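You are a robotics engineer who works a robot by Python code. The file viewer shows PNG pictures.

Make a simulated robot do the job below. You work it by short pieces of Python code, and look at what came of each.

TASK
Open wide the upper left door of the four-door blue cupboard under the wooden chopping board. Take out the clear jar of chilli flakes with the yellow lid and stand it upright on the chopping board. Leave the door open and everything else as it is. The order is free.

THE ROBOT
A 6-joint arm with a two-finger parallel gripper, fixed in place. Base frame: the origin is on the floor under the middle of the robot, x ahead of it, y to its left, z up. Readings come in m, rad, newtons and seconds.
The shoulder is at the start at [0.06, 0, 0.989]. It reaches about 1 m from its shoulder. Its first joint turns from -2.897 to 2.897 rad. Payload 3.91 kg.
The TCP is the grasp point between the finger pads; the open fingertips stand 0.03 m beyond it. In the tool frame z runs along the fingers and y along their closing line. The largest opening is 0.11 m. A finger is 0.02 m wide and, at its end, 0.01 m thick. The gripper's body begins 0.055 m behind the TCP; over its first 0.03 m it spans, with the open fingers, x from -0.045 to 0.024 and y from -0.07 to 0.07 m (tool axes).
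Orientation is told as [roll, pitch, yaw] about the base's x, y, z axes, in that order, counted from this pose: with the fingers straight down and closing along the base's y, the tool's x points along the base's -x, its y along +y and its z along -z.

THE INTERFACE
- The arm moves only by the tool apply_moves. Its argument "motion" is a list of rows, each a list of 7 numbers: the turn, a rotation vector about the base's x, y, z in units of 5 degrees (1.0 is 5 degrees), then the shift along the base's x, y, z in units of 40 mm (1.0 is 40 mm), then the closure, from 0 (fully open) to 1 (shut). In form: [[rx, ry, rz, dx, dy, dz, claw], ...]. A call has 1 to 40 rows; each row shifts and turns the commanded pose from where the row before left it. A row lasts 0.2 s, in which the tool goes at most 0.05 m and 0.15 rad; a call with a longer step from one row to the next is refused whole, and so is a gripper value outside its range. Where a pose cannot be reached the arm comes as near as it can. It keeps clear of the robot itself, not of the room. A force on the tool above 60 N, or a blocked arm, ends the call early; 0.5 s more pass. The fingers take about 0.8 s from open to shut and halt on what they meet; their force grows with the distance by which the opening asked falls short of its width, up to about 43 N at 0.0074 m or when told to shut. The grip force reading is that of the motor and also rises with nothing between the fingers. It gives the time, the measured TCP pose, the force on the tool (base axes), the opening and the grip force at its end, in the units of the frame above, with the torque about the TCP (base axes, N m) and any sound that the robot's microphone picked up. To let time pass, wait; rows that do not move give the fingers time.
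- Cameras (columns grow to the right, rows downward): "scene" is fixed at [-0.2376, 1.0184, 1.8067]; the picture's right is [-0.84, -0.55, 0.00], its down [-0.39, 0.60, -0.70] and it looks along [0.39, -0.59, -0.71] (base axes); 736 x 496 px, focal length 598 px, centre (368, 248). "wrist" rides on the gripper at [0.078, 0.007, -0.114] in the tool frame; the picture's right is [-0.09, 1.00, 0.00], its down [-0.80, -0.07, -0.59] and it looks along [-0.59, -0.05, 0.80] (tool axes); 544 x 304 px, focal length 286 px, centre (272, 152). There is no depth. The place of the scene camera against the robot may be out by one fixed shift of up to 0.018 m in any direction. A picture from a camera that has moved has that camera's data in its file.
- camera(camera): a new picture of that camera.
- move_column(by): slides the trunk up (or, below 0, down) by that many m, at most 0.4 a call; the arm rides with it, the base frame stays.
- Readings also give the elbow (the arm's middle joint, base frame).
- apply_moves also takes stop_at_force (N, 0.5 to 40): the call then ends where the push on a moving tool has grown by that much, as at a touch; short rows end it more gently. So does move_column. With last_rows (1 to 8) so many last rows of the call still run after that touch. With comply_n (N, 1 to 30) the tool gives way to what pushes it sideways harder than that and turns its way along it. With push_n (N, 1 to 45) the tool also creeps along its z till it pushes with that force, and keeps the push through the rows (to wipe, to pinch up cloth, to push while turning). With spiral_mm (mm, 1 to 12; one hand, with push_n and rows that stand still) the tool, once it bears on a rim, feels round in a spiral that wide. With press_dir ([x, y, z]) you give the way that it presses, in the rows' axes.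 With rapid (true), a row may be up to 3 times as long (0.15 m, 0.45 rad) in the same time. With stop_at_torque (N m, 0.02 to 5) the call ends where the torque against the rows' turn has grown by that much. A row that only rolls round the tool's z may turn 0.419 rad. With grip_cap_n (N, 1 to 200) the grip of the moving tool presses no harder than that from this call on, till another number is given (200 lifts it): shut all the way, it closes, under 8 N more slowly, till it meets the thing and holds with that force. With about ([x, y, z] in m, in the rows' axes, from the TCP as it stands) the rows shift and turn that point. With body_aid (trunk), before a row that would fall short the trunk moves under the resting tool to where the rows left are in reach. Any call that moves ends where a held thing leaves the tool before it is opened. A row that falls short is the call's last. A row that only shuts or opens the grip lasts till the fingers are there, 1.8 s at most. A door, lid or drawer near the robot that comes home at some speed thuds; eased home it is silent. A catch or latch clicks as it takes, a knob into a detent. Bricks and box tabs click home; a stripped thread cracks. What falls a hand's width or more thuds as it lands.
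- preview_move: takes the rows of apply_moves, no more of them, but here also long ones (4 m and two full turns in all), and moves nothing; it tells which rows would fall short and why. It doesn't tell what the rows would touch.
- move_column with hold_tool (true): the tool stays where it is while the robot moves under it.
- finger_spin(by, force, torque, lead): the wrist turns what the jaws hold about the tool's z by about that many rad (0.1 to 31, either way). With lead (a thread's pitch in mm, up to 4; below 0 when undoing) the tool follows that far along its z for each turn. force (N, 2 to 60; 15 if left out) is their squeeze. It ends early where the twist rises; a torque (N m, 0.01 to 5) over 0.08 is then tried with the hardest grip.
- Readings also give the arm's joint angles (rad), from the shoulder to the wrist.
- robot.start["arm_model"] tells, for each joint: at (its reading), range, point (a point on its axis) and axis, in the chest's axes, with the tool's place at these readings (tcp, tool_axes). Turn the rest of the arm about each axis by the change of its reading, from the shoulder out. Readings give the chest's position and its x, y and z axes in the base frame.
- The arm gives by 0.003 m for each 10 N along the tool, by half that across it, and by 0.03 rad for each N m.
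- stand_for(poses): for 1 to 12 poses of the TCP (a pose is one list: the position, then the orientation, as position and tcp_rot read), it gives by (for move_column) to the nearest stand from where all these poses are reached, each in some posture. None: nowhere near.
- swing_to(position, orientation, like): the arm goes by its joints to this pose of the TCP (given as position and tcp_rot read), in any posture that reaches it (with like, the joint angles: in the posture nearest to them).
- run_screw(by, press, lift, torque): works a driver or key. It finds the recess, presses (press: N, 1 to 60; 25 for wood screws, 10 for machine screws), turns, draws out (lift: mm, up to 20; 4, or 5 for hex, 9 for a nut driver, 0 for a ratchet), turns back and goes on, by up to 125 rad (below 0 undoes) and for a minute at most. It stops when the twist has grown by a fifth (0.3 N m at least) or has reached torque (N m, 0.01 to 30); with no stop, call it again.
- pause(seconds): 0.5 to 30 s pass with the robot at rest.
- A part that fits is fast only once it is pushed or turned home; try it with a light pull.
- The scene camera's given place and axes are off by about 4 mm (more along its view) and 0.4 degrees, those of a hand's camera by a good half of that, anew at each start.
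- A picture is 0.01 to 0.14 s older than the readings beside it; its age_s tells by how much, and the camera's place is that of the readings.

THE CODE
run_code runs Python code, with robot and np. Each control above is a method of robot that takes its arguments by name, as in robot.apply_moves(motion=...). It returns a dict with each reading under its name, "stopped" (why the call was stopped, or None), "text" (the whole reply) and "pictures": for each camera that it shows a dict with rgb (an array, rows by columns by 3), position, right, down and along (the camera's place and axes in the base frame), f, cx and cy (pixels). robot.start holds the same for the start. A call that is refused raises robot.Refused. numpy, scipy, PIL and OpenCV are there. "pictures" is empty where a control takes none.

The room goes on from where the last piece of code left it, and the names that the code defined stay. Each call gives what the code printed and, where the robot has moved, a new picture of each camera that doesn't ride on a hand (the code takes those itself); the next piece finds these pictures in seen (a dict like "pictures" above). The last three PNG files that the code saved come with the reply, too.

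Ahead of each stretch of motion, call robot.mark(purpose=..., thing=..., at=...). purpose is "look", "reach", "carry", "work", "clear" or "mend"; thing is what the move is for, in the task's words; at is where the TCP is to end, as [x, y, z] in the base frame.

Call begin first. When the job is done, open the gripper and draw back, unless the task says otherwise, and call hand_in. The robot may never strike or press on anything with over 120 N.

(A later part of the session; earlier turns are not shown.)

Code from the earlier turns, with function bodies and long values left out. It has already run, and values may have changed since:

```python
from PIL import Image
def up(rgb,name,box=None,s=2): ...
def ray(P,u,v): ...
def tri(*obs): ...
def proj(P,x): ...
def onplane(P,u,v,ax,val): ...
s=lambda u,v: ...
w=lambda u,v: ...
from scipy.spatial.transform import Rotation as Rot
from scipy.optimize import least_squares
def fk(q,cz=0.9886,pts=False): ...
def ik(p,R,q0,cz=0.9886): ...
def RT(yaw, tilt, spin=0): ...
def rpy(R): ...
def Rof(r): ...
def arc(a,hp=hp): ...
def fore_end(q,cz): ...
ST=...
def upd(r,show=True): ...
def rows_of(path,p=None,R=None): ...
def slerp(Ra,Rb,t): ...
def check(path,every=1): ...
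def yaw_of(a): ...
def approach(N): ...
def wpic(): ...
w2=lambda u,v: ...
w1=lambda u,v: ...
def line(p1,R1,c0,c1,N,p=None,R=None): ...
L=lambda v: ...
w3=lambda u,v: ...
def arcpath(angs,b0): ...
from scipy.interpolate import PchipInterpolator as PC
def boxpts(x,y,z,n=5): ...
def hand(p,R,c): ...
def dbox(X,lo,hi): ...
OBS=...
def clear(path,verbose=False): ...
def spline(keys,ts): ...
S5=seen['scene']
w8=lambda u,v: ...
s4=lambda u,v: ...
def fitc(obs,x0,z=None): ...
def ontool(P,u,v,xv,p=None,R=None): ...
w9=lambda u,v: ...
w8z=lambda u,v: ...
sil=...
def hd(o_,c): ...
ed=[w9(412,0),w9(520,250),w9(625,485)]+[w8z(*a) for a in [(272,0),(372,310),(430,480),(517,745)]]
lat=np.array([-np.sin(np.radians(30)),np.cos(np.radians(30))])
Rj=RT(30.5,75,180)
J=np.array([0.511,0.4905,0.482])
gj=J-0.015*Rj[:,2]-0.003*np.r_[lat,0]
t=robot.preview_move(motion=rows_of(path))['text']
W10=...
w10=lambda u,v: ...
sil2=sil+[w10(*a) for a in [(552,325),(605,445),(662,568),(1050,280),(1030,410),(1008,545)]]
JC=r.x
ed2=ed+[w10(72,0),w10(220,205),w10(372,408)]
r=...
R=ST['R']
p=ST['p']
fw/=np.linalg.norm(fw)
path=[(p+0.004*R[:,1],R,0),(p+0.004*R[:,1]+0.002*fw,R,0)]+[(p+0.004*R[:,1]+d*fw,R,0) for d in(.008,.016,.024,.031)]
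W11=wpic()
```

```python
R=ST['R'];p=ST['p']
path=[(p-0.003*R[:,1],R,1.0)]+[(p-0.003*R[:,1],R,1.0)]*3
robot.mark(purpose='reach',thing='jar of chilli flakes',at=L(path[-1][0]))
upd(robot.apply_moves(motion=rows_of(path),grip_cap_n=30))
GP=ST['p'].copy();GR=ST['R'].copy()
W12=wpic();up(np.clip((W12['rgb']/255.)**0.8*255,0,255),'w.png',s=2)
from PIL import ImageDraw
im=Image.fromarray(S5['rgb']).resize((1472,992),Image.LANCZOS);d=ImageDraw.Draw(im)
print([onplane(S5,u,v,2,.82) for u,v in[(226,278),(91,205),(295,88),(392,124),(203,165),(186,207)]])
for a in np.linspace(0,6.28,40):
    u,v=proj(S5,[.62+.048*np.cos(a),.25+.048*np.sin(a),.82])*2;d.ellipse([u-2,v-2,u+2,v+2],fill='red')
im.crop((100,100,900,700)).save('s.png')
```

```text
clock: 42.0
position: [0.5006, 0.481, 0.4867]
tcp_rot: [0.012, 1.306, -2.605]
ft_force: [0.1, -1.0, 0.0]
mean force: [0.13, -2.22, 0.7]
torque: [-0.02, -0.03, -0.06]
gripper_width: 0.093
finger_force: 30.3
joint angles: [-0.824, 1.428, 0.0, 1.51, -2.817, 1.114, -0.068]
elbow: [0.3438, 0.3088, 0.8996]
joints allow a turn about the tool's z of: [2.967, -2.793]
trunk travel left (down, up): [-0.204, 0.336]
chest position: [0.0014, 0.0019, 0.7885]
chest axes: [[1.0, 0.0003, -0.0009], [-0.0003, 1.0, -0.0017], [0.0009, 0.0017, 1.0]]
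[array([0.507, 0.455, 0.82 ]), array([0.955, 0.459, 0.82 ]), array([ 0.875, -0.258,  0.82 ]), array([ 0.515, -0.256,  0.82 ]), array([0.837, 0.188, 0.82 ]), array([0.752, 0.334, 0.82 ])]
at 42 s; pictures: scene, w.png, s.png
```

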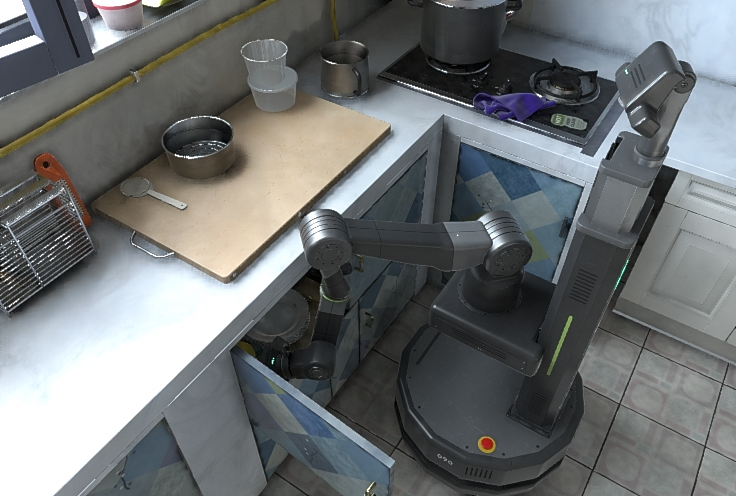

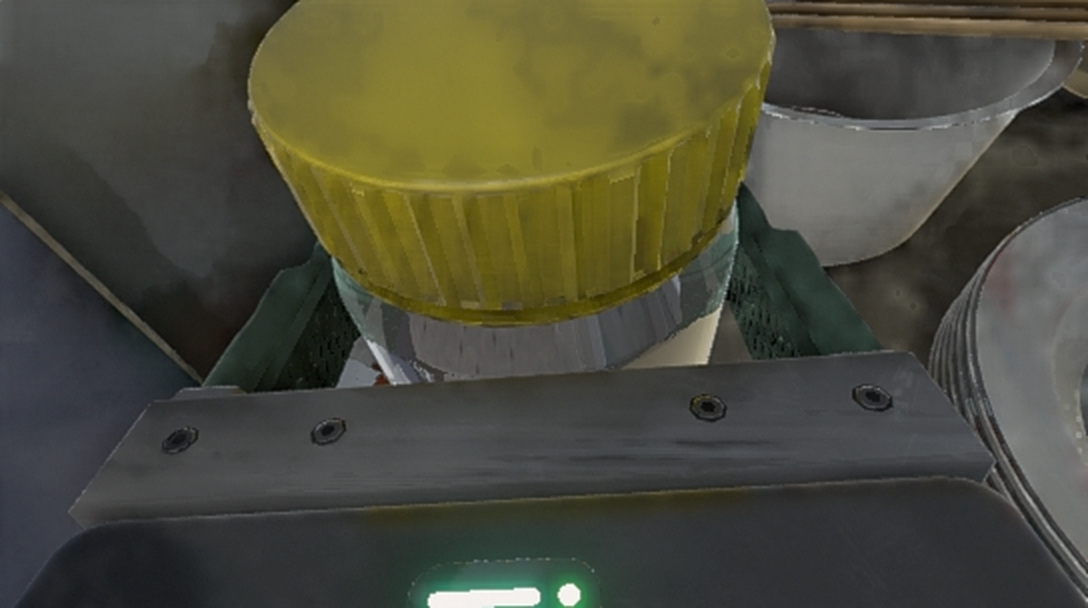

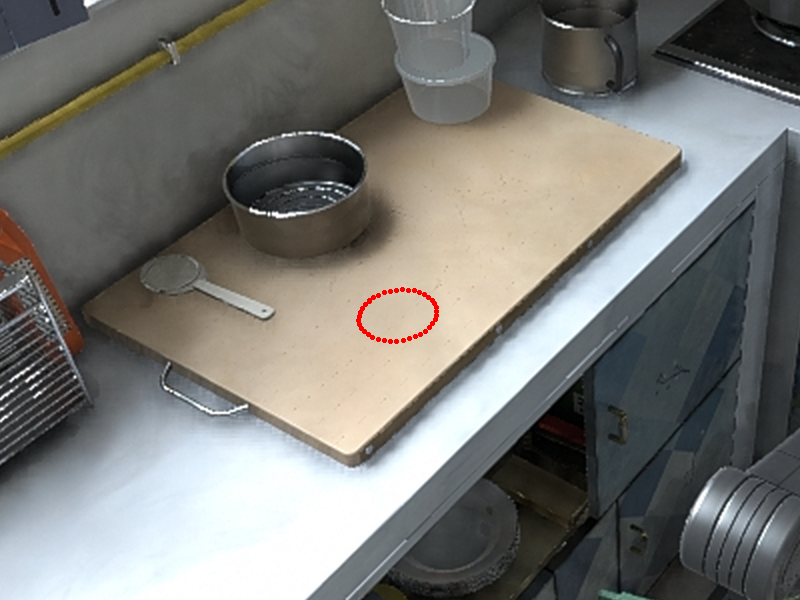

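```python
def yspline(keys,ts,c=1.0):
    K=np.array(keys,float);f=PC(K[:,0],K[:,1:])
    return [(f(t)[:3],Rot.from_euler('z',f(t)[3],degrees=True).as_matrix()@GR,c) for t in ts]
keys=[[0,*GP,0],[2,0.500,0.476,0.500,0],[4,0.483,0.459,0.510,0],[7,0.425,0.418,0.520,-2],[10,0.345,0.385,0.555,-8],[13,0.315,0.368,0.65,-15],[17,0.312,0.352,0.81,-23],[20,0.325,0.342,0.93,-28],[23,0.40,0.325,1.005,-32],[26,0.51,0.30,1.015,-35],[29,0.59,0.282,1.005,-36],[31,0.605,0.278,0.99,-36]]
path=yspline(keys,range(1,32));check(path,3);clear([(p,R,0.15) for p,R,c in path])
jc=GP+0.0155*GR[:,2]
jp=np.array([[jc[0]+.049*np.cos(a),jc[1]+.049*np.sin(a),z] for a in np.linspace(0,6.28,24) for z in np.linspace(.384,.547,8)]);JT=(jp-GP)@GR
for o,f in OBS.items():
    d=[f(p+JT@R.T).min() for p,R,c in path];print(o,round(min(d),3),int(np.argmin(d)))
rows=rows_of(path);print(np.linalg.norm(np.array(rows)[:,3:6],axis=1)*.04)
print(robot.preview_move(motion=rows_of(path+[(path[-1][0]-[0,0,.08],path[-1][1],1.)]))['text'])
print('plates',fitc([w8(*a) for a in[(935,215),(1000,150),(1140,133),(1290,168),(1340,225),(1290,280),(1000,275)]]+[w9(*a) for a in[(1240,230),(1320,125),(1520,92),(1290,365),(1480,520)]],[.6,.28,.43,.1]))
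```

```text
0 [0.5   0.479 0.494] [-0.822  1.413  0.     1.521 -2.819  1.108 -0.072] 0.0 elb [0.344 0.305 0.906] fe [0.361 0.324 0.543]
3 [0.483 0.459 0.51 ] [-0.819  1.369  0.     1.623 -2.831  1.163 -0.052] 0.0 elb [0.341 0.3   0.924] fe [0.344 0.303 0.561]
6 [0.425 0.418 0.52 ] [-0.88   1.348  0.     1.824 -2.754  1.334  0.007] 0.0 elb [0.32  0.314 0.933] fe [0.281 0.268 0.574]
9 [0.345 0.385 0.555] [-1.1    1.277  0.     2.047 -2.449  1.446  0.116] 0.0 elb [0.24  0.354 0.961] fe [0.188 0.252 0.616]
12 [0.315 0.368 0.65 ] [-1.26   1.     0.     2.191 -2.154  1.333  0.038] 0.0 elb [0.162 0.318 1.063] fe [0.142 0.254 0.706]
15 [0.312 0.356 0.769] [-1.34   0.637  0.     2.216 -1.868  1.209 -0.29 ] 0.0 elb [0.109 0.209 1.164] fe [0.122 0.263 0.805]
18 [0.318 0.346 0.894] [-1.388  0.334  0.     2.1   -1.579  1.213 -0.743] 0.0 elb [0.077 0.092 1.211] fe [0.112 0.285 0.905]
21 [0.369 0.331 0.99 ] [-1.265  0.205  0.     1.92  -1.489  1.187 -1.076] 0.0 elb [0.072 0.036 1.22 ] fe [0.156 0.303 0.988]
24 [0.474 0.308 1.014] [-0.983  0.259  0.     1.783 -1.55   0.999 -1.18 ] 0.0 elb [0.094 0.051 1.217] fe [0.26  0.299 1.009]
27 [0.571 0.286 1.01 ] [-0.766  0.371  0.     1.654 -1.624  0.829 -1.198] 0.0 elb [0.139 0.075 1.208] fe [0.356 0.284 1.005]
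30 [0.605 0.278 0.99 ] [-0.692  0.432  0.     1.629 -1.697  0.769 -1.14 ] 0.0 elb [0.164 0.085 1.2  ] fe [0.39  0.273 0.987]
{('fing', 'door'): (0.01, 0), ('fing', 'left'): (0.017, 0), ('body', 'door'): (0.013, 0), ('body', 'left'): (0.031, 0), ('fore', 'counter'): (0.041, 1), ('elb', 'counter'): (0.037, 0), ('cam', 'counter'): (0.053, 3)}
door 0.036 3
counter 0.042 19
left 0.033 0
right 0.155 30
shelf 0.006 0
board 0.057 30
[0.007 0.007 0.01  0.016 0.02  0.025 0.027 0.031 0.035 0.029 0.029 0.036 0.037 0.038 0.041 0.042 0.041 0.042 0.042 0.037 0.036 0.04  0.035 0.036 0.041 0.037
 0.033 0.03  0.02  0.012 0.01 ]
every row is in reach
plates (array([0.571, 0.276, 0.446, 0.097]), np.float64(0.0024))
at 42 s; pictures: scene
```

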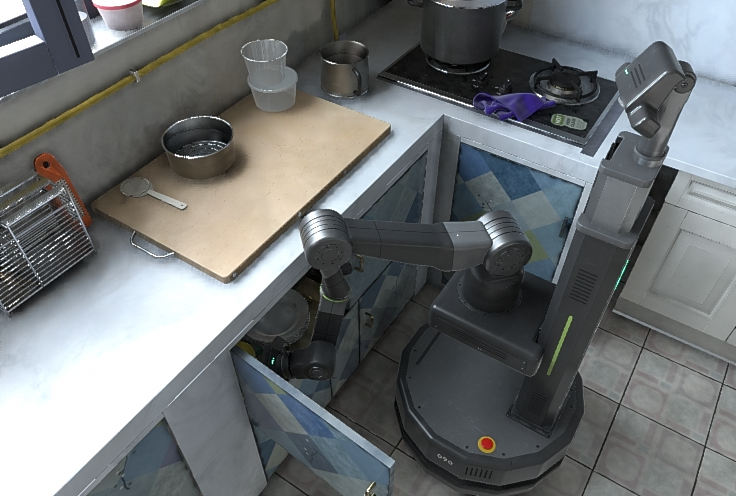

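```python
robot.mark(purpose='carry',thing='jar of chilli flakes',at=[0.605,0.278,0.93])
r=upd(robot.apply_moves(motion=rows[:3]),False)
W13=wpic();df=np.abs(W13['rgb'][20:160,170:360].astype(float)-W12['rgb'][20:160,170:360]).mean()
print(r['stopped'],r['ft_force'],r['gripper_width'],r['position'],df)
if not r['stopped'] and abs(r['gripper_width']-.093)<.002 and df<12 and abs(r['ft_force'][2])<10:
    upd(robot.apply_moves(motion=rows[3:]))
W14=wpic();up(W13['rgb'],'w1.png',s=2);up(W14['rgb'],'w.png',s=2)
```

```text
None [1.2, 1.0, -2.5] 0.093 [0.4942, 0.4701, 0.5081] 5.651917293233082
clock: 49.2
position: [0.6043, 0.2769, 0.9929]
tcp_rot: [-0.024, 1.31, 3.019]
ft_force: [-0.2, -0.1, -3.0]
torque: [0.0, 0.06, 0.0]
gripper_width: 0.0931
finger_force: 26.2
joint angles: [-0.688, 0.422, 0.0, 1.635, -1.702, 0.761, -1.131]
elbow: [0.164, 0.0832, 1.2043]
joints allow a turn about the tool's z of: [4.014, -1.745]
trunk travel left (down, up): [-0.204, 0.336]
chest position: [0.0014, 0.0013, 0.7884]
chest axes: [[1.0, 0.0, -0.0008], [0.0, 1.0, -0.001], [0.0008, 0.001, 1.0]]
at 49 s; pictures: scene, w1.png, w.png
```

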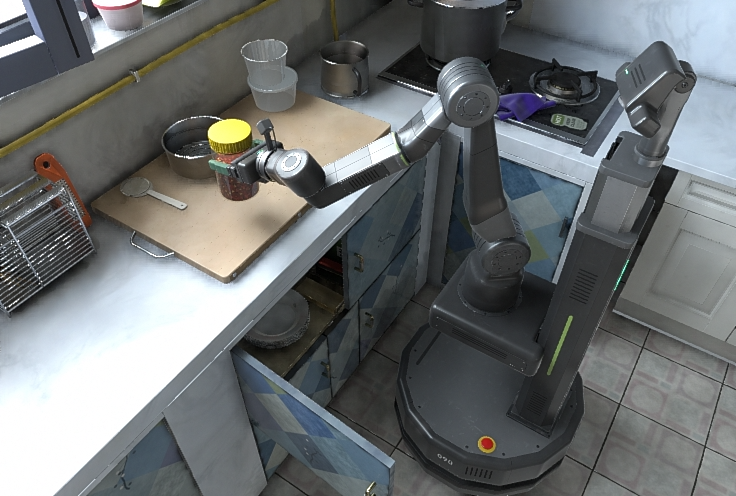

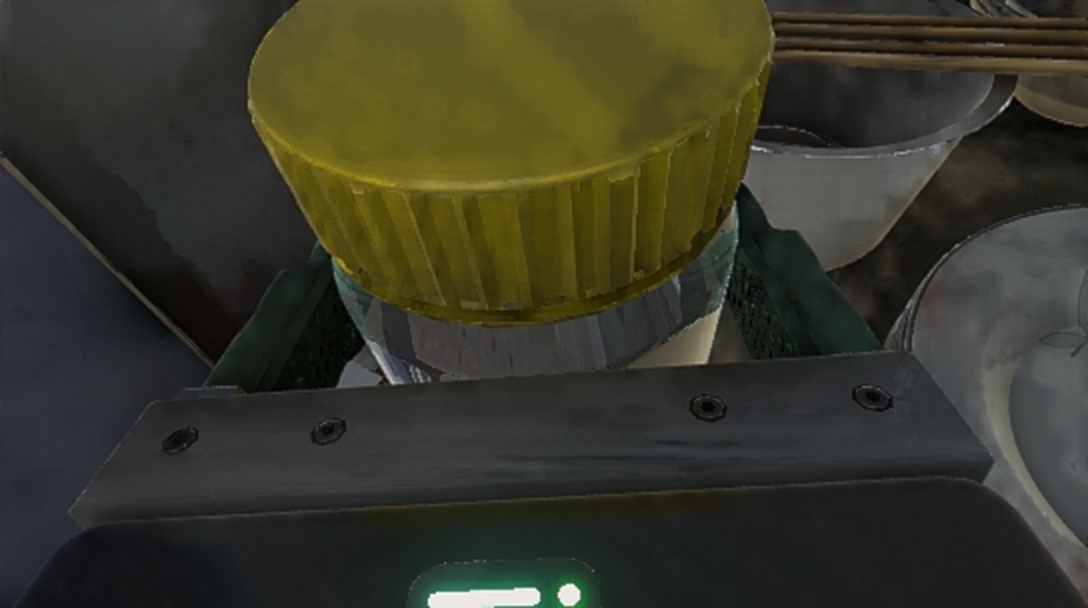

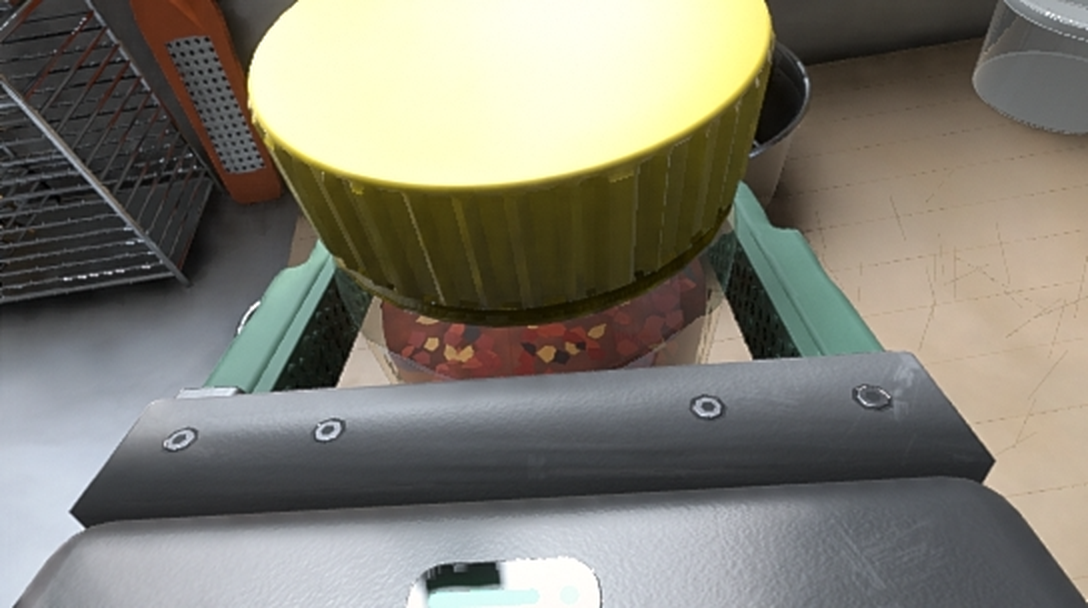

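```python
Rp=Rot.from_euler('z',-36,degrees=True).as_matrix()@GR
robot.mark(purpose='carry',thing='jar of chilli flakes',at=[0.605,0.277,0.925])
upd(robot.apply_moves(motion=rows_of(line([0.605,0.277,0.895],Rp,1,1,22)),stop_at_force=4))
W15=wpic();up(W15['rgb'],'w.png',s=2)
S6=robot.camera(camera='scene')['pictures']['scene'];up(S6['rgb'],'s.png',(150,100,390,300),4)
```

```text
clock: 53.6
position: [0.6056, 0.2791, 0.9123]
tcp_rot: [0.024, 1.31, 3.055]
ft_force: [0.3, -0.5, -1.4]
torque: [0.03, -0.05, -0.03]
gripper_width: 0.093
finger_force: 26.6
joint angles: [-0.661, 0.527, 0.0, 1.731, -1.915, 0.794, -0.859]
elbow: [0.1994, 0.1085, 1.1833]
joints allow a turn about the tool's z of: [3.84, -2.094]
trunk travel left (down, up): [-0.204, 0.336]
chest position: [0.0013, 0.0002, 0.7884]
chest axes: [[1.0, 0.0, -0.0008], [0.0, 1.0, -0.0009], [0.0008, 0.0009, 1.0]]
stopped in row 20: the force on the tool changed by as much as was asked; the commanded pose now lies on the row's line, as far along as the tool got
at 54 s; pictures: scene, w.png, s.png
```

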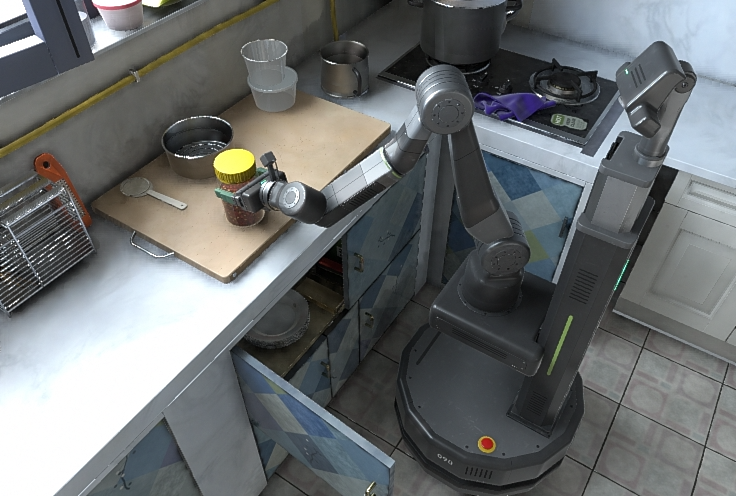

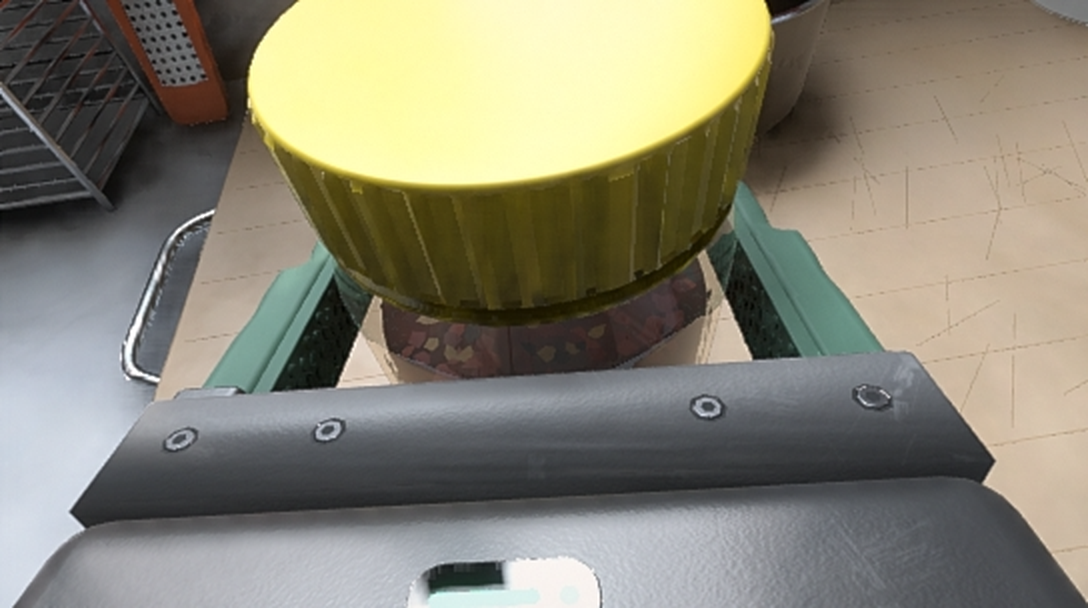

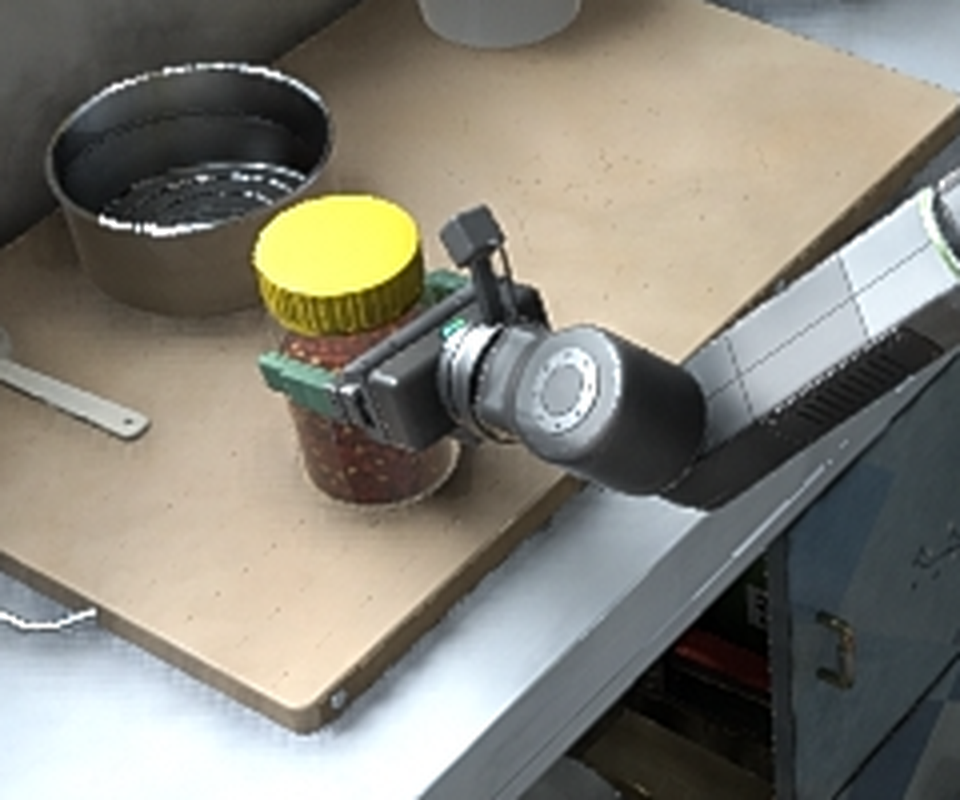

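```python
R=ST['R'];p=ST['p'];end=p-0.17*R[:,2]+[0,0,.02]
path=[(p-d*R[:,2]+[0,0,z],R,0) for d,z in[(.008,0),(.022,0),(.042,0),(.07,.003),(.10,.008),(.13,.013),(.155,.018),(.17,.02)]]
rows=rows_of(path);t=robot.preview_move(motion=rows)['text'];print(t)
robot.mark(purpose='clear',thing='jar of chilli flakes',at=L(end))
r=upd(robot.apply_moves(motion=[[0,0,0,0,0,0,0]]),False);print(r['gripper_width'],r['ft_force'],r['position'])
if r['gripper_width']>.107 and t.startswith('every'): upd(robot.apply_moves(motion=rows))
W16=wpic();up(W16['rgb'],'w.png',s=2)
S7=robot.camera(camera='scene')['pictures']['scene'];up(S7['rgb'],'s.png',s=2)
```

```text
every row is in reach
0.1097 [0.4, 0.3, 0.0] [0.6049, 0.2781, 0.9124]
clock: 57.0
position: [0.4421, 0.2967, 0.9749]
tcp_rot: [0.025, 1.308, 3.059]
ft_force: [-0.3, 0.0, 0.2]
torque: [0.01, 0.04, -0.02]
gripper_width: 0.1097
finger_force: 0.1
joint angles: [-1.04, 0.257, 0.0, 1.909, -1.578, 1.079, -1.037]
elbow: [0.0901, 0.0507, 1.2187]
joints allow a turn about the tool's z of: [4.014, -1.92]
trunk travel left (down, up): [-0.204, 0.336]
chest position: [0.0009, -0.0001, 0.7885]
chest axes: [[1.0, 0.0, -0.0001], [0.0, 1.0, -0.0008], [0.0001, 0.0008, 1.0]]
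at 57 s; pictures: scene, w.png, s.png
```

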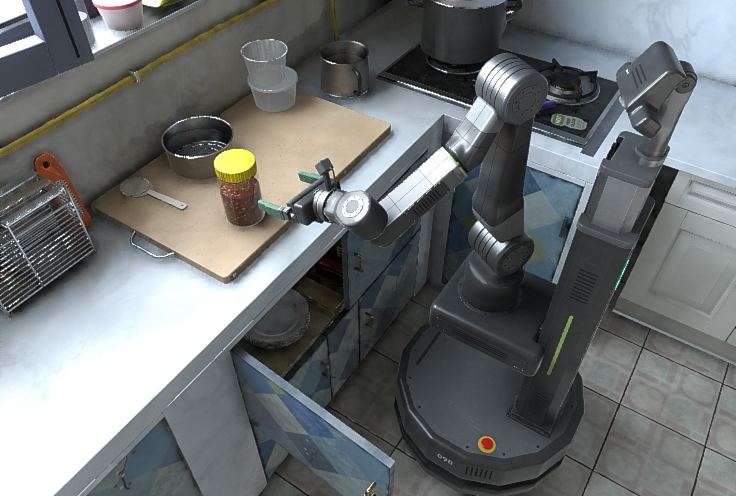

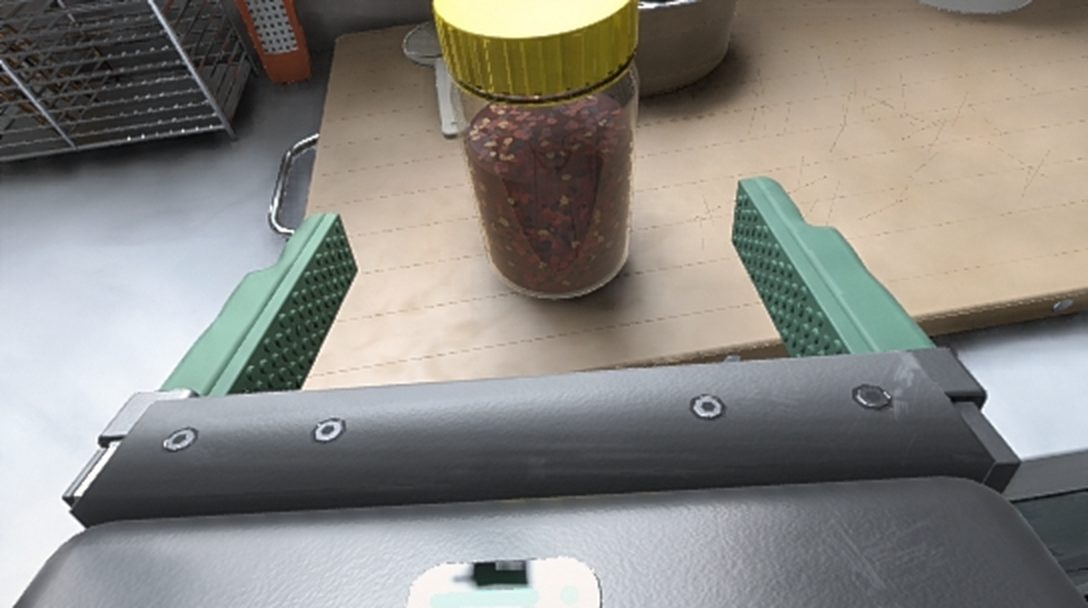

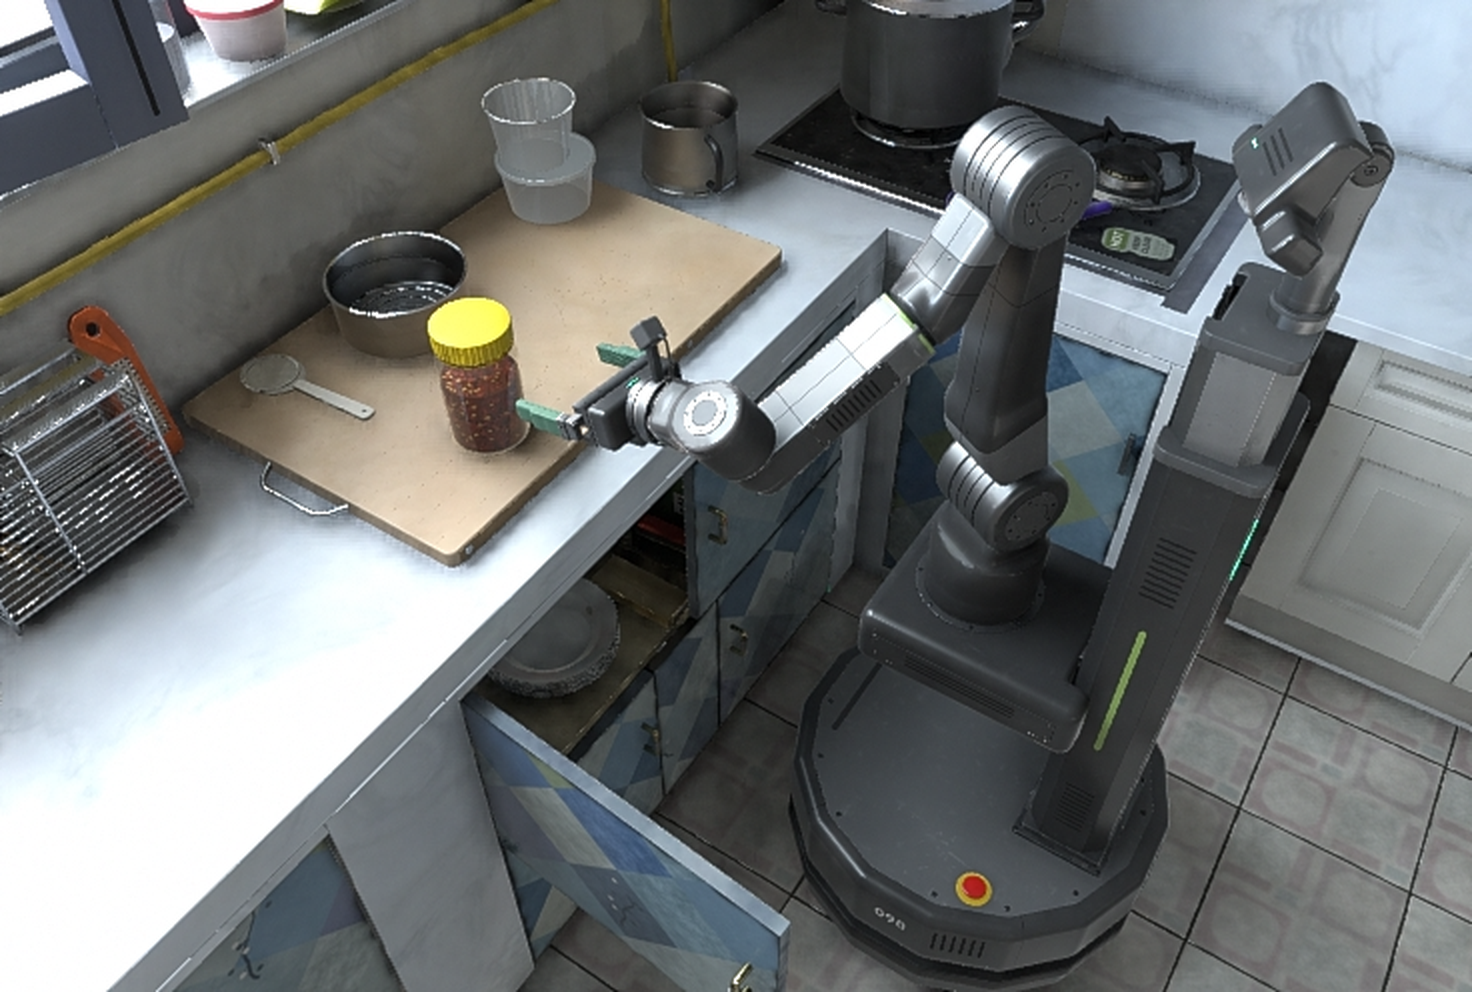

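Request:
hand_in()

```text
Handed in.
```

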